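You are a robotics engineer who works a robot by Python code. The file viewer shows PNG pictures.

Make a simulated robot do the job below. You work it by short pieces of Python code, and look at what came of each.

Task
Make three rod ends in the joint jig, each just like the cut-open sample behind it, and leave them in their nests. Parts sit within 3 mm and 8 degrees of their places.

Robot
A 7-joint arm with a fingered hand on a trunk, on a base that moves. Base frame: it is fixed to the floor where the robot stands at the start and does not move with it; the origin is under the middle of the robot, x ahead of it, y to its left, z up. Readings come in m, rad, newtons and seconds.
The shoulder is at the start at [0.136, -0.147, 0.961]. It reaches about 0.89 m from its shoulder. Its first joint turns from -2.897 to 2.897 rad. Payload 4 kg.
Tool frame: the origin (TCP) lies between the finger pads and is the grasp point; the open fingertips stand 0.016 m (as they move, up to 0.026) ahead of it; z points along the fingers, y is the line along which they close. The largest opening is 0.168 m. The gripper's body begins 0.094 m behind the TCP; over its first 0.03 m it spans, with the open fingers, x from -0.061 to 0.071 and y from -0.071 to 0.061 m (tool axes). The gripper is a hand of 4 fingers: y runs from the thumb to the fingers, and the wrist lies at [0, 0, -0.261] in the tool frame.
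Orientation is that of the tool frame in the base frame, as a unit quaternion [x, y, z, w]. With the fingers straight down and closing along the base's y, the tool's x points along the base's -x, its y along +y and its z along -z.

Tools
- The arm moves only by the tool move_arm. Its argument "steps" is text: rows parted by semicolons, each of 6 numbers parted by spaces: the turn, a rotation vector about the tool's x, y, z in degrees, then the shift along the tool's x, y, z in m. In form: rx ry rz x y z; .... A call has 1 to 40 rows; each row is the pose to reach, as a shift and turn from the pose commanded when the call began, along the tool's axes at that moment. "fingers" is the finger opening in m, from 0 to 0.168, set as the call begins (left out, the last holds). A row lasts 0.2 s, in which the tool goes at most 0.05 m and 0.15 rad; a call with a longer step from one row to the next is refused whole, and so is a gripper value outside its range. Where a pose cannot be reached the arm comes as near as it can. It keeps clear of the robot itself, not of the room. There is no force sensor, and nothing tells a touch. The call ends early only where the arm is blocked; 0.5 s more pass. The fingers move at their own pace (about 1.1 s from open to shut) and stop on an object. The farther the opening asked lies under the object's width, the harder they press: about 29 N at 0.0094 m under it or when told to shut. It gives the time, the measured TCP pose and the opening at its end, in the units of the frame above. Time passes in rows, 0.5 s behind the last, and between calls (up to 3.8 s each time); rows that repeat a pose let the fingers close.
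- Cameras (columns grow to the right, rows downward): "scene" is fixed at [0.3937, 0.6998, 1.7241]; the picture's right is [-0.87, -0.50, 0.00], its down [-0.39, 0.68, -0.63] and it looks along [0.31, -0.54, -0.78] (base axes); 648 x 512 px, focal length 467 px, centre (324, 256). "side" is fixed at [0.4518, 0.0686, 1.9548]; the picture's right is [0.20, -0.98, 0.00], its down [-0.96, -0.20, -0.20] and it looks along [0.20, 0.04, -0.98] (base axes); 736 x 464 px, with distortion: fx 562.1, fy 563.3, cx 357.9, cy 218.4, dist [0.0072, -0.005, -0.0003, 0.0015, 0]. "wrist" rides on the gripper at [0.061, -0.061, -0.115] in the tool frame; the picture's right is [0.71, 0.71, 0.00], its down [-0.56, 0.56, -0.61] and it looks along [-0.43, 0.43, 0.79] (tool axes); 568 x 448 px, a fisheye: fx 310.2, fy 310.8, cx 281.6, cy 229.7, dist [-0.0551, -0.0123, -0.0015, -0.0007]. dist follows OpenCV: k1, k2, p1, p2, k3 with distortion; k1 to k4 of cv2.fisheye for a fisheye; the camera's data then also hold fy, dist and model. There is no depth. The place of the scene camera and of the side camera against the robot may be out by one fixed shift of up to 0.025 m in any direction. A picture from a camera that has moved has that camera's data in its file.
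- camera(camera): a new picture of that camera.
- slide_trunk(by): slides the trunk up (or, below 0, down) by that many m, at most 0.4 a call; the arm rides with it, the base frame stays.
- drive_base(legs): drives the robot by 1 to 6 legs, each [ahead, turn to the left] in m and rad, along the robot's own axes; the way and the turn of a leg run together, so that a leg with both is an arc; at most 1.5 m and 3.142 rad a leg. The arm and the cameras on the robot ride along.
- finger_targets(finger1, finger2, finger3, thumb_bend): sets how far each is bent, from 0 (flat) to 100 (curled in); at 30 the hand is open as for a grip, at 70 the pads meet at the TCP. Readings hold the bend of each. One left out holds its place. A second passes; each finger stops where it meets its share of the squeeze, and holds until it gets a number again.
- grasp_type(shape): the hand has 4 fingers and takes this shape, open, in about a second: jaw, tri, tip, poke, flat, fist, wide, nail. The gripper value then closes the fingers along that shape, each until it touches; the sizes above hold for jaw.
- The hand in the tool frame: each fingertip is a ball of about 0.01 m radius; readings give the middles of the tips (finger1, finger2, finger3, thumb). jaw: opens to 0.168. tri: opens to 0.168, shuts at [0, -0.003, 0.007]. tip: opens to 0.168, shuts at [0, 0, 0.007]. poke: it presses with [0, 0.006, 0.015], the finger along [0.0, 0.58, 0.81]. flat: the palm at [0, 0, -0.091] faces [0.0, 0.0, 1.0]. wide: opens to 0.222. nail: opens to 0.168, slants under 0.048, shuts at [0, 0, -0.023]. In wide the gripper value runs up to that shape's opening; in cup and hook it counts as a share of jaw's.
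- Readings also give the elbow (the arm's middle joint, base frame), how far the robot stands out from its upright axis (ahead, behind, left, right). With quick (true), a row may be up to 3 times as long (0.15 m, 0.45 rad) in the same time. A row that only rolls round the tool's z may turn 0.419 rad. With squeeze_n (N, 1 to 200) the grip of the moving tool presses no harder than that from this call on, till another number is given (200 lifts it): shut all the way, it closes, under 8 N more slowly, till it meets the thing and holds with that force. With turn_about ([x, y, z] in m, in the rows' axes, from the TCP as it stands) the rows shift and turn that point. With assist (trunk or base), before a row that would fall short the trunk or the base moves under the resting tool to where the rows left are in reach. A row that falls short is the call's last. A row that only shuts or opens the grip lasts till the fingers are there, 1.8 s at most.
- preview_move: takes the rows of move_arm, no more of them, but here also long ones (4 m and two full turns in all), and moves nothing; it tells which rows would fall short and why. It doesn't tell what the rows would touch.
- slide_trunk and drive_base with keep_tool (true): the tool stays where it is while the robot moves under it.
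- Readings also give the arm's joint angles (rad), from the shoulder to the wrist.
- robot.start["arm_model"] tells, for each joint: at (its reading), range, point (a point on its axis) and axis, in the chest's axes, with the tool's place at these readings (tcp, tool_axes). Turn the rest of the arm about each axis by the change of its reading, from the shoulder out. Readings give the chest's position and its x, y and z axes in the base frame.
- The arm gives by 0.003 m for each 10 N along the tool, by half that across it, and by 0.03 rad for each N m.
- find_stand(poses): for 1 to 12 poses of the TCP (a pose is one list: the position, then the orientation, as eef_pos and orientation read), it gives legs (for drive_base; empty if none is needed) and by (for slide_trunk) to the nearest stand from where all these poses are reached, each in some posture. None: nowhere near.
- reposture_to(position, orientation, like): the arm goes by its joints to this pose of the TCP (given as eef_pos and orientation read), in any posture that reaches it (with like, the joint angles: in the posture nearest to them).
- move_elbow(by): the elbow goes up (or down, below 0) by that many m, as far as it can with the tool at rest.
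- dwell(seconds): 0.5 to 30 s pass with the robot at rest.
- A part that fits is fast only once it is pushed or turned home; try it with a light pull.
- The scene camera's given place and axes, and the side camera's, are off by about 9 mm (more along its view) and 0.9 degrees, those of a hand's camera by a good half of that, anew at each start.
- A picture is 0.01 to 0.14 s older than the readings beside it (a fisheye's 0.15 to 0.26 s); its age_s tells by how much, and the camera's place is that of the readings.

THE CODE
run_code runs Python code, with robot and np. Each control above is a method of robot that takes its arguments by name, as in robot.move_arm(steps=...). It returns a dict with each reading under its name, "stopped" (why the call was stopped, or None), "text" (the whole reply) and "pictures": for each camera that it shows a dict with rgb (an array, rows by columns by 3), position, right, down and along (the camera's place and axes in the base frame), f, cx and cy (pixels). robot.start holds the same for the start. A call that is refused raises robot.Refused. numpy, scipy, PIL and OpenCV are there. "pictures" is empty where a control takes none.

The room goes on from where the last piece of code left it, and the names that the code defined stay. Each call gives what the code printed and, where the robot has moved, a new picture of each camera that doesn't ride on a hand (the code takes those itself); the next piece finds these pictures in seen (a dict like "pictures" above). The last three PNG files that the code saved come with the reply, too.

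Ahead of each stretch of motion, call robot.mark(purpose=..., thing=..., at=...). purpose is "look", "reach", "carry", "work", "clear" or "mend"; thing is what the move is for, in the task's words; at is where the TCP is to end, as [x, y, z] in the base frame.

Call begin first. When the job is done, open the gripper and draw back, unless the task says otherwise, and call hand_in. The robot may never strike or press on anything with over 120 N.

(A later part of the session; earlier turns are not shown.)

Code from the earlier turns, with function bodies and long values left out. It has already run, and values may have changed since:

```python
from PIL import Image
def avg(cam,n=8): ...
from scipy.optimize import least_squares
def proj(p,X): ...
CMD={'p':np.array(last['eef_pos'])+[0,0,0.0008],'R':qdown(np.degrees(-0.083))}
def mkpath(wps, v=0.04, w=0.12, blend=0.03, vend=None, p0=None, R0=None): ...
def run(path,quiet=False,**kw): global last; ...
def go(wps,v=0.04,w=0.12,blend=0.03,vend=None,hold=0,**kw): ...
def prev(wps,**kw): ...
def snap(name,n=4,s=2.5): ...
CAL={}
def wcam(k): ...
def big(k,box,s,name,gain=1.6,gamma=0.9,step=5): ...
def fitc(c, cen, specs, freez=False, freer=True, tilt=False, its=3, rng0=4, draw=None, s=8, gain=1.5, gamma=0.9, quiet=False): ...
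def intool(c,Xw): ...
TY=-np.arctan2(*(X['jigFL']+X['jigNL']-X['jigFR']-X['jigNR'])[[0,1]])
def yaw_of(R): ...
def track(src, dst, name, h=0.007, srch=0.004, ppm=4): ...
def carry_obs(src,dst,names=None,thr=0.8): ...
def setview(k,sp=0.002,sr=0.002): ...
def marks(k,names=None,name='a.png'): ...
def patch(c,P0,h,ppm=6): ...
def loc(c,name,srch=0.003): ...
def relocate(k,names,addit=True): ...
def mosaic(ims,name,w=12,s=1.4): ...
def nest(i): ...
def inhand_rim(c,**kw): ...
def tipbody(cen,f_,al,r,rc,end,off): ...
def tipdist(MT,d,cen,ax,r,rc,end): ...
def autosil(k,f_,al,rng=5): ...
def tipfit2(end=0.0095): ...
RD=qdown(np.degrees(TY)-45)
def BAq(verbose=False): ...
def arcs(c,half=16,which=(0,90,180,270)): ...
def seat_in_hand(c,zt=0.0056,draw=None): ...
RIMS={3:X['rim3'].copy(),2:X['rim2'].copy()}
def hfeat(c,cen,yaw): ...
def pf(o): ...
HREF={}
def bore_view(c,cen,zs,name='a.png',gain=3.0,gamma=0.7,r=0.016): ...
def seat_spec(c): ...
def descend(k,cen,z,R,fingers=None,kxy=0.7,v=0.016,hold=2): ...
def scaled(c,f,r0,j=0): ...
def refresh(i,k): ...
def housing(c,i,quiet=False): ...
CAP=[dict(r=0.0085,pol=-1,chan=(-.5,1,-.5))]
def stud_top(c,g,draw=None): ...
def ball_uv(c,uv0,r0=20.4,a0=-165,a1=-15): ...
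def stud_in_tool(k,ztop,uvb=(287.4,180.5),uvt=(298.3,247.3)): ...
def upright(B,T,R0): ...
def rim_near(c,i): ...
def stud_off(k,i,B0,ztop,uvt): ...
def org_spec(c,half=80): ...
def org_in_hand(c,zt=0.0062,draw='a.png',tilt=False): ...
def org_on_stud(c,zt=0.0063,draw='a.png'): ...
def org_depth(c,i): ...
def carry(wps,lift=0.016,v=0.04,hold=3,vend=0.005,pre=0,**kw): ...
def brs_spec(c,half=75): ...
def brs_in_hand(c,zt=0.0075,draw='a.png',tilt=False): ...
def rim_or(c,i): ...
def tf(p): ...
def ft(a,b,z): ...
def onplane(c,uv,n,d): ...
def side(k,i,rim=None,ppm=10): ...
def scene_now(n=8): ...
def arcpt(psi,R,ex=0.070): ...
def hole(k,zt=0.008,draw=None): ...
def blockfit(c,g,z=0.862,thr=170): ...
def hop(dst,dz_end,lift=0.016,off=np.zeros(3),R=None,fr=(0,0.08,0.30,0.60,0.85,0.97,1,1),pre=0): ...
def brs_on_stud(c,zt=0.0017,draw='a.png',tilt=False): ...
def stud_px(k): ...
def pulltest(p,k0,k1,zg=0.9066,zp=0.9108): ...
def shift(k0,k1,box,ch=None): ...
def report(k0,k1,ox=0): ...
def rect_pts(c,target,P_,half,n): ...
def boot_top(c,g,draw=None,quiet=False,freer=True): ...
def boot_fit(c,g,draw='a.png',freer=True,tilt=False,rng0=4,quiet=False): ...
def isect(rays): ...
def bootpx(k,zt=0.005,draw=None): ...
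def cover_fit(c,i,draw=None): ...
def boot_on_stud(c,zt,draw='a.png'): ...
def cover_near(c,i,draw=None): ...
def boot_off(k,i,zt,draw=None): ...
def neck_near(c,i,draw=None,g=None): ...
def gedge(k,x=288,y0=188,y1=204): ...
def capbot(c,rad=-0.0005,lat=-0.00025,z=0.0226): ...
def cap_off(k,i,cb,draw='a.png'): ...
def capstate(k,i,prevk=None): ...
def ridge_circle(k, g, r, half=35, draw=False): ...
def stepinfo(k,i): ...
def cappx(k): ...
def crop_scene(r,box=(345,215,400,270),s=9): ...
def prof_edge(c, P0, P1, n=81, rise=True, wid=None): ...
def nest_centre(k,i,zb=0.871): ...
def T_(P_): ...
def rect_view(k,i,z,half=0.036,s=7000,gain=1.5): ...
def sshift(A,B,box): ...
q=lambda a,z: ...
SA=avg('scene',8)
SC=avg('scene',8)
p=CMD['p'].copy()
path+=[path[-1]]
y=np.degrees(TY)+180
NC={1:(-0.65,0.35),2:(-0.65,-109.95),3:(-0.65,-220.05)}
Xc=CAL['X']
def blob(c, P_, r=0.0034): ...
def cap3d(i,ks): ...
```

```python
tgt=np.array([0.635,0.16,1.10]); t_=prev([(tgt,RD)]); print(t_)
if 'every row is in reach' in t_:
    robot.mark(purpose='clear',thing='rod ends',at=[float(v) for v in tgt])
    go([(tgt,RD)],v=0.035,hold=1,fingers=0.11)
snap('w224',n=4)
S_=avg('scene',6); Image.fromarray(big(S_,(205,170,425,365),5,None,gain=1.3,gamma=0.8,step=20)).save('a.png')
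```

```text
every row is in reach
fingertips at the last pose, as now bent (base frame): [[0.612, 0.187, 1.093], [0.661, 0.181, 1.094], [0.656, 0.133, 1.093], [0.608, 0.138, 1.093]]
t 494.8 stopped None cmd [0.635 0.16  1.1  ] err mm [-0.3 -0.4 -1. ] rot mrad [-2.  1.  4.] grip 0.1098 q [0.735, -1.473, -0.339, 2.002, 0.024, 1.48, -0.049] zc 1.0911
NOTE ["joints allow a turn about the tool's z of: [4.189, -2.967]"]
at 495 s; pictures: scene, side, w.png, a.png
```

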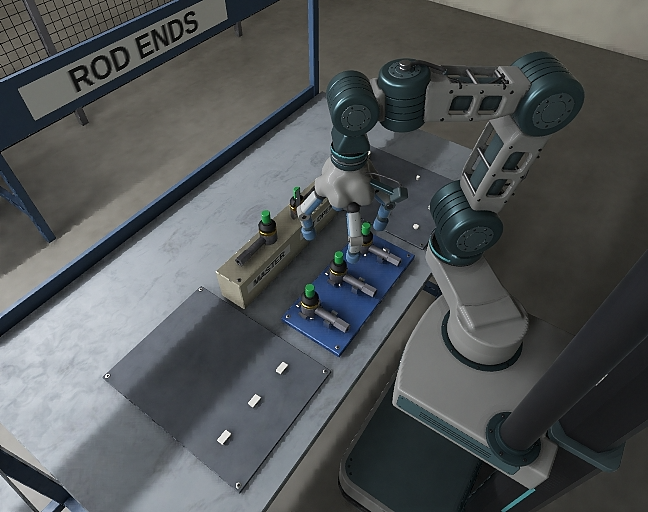

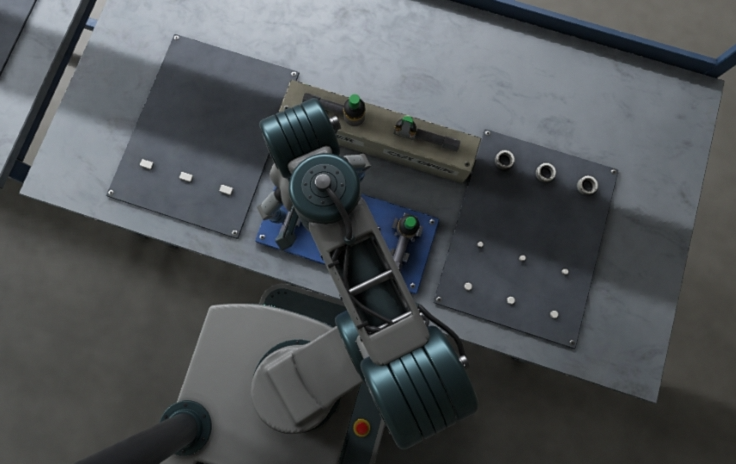

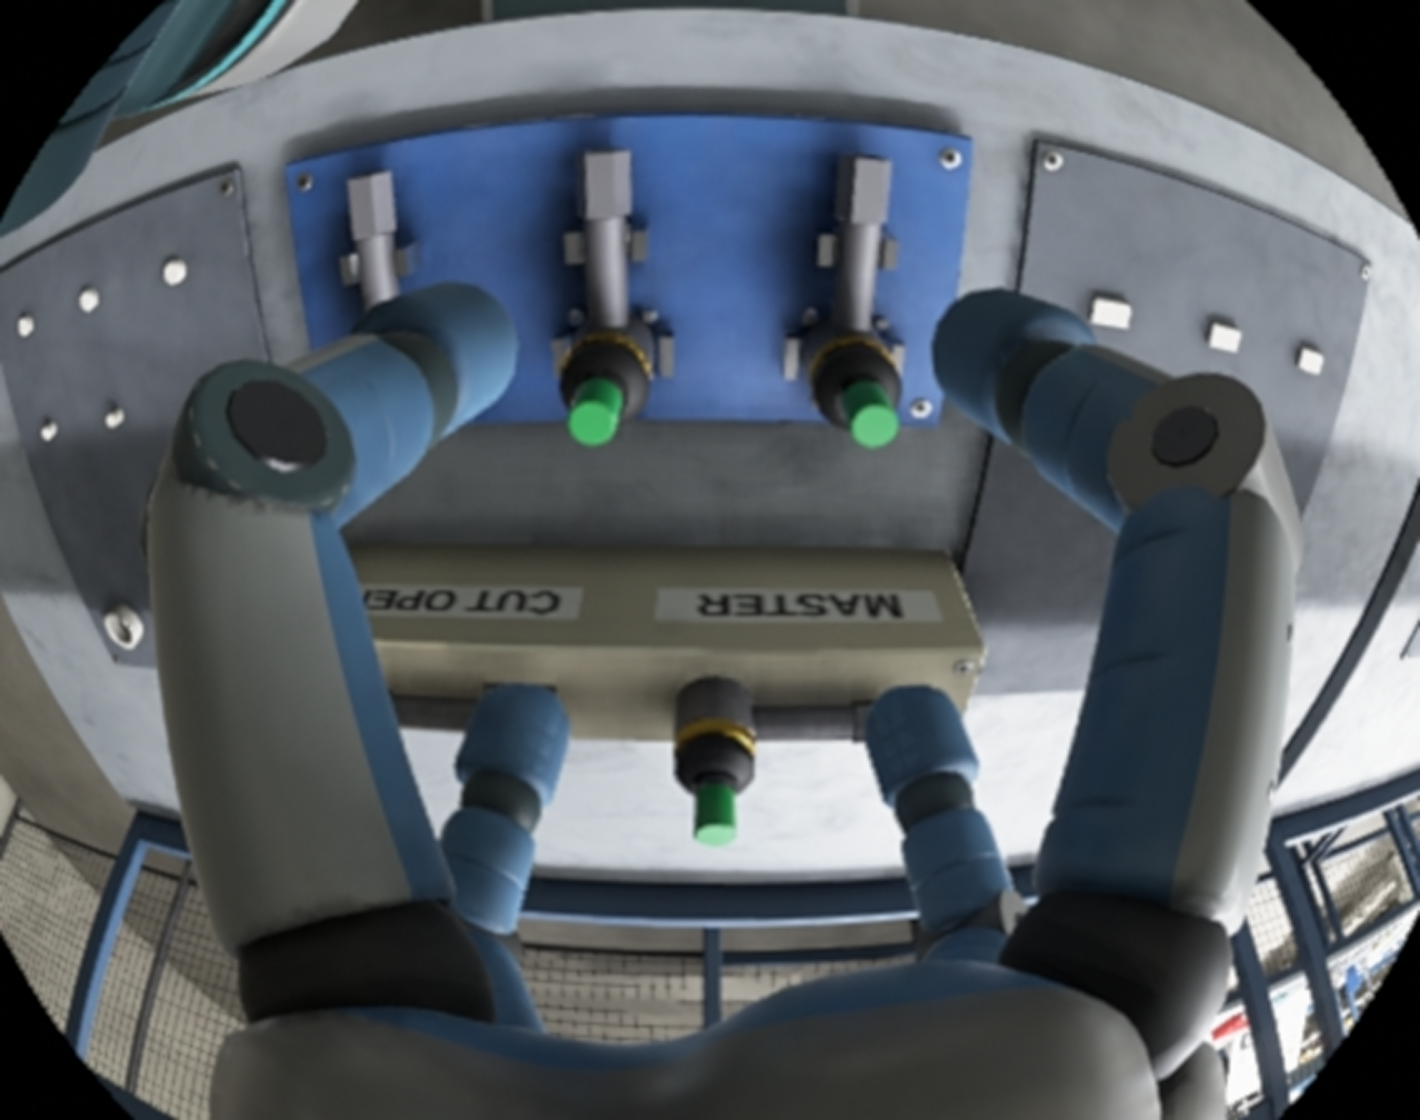

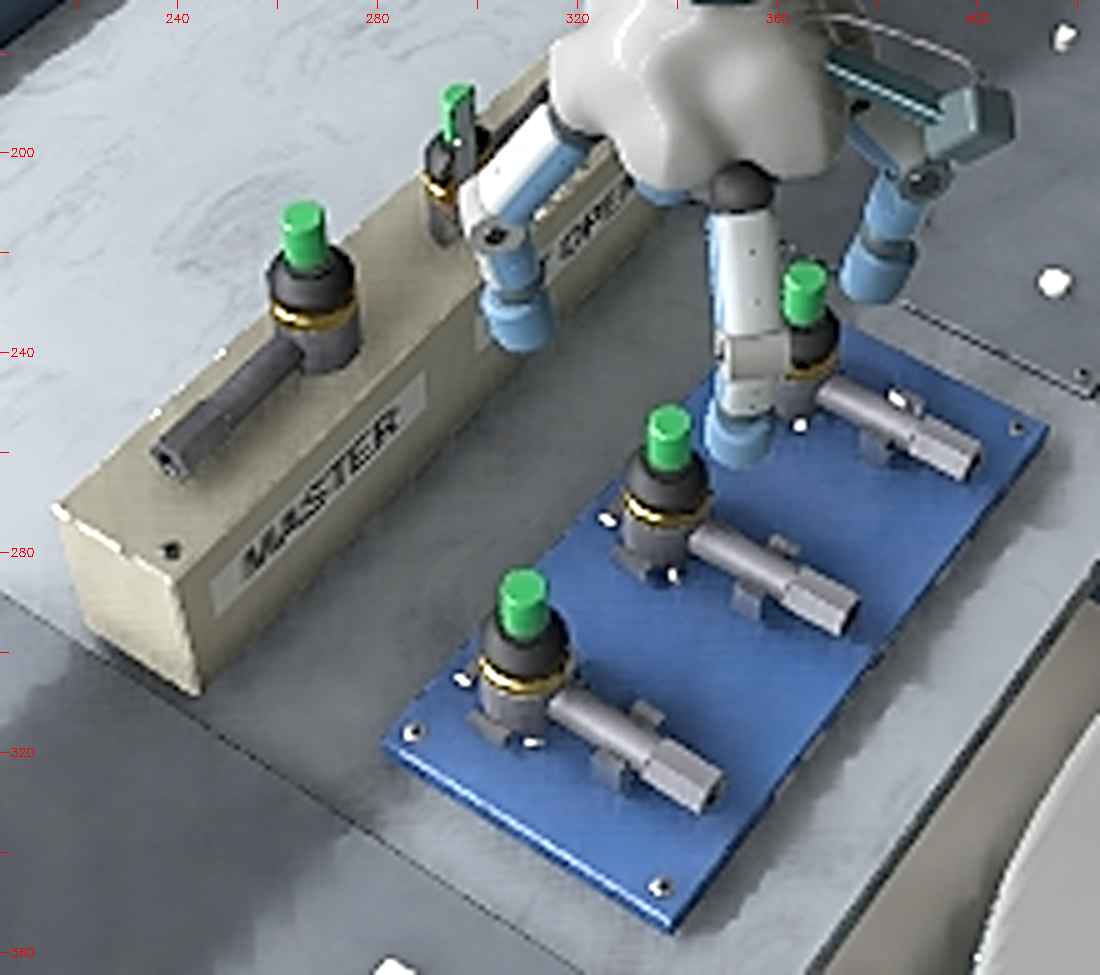

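Request:
hand_in()

```text
Handed in.
```

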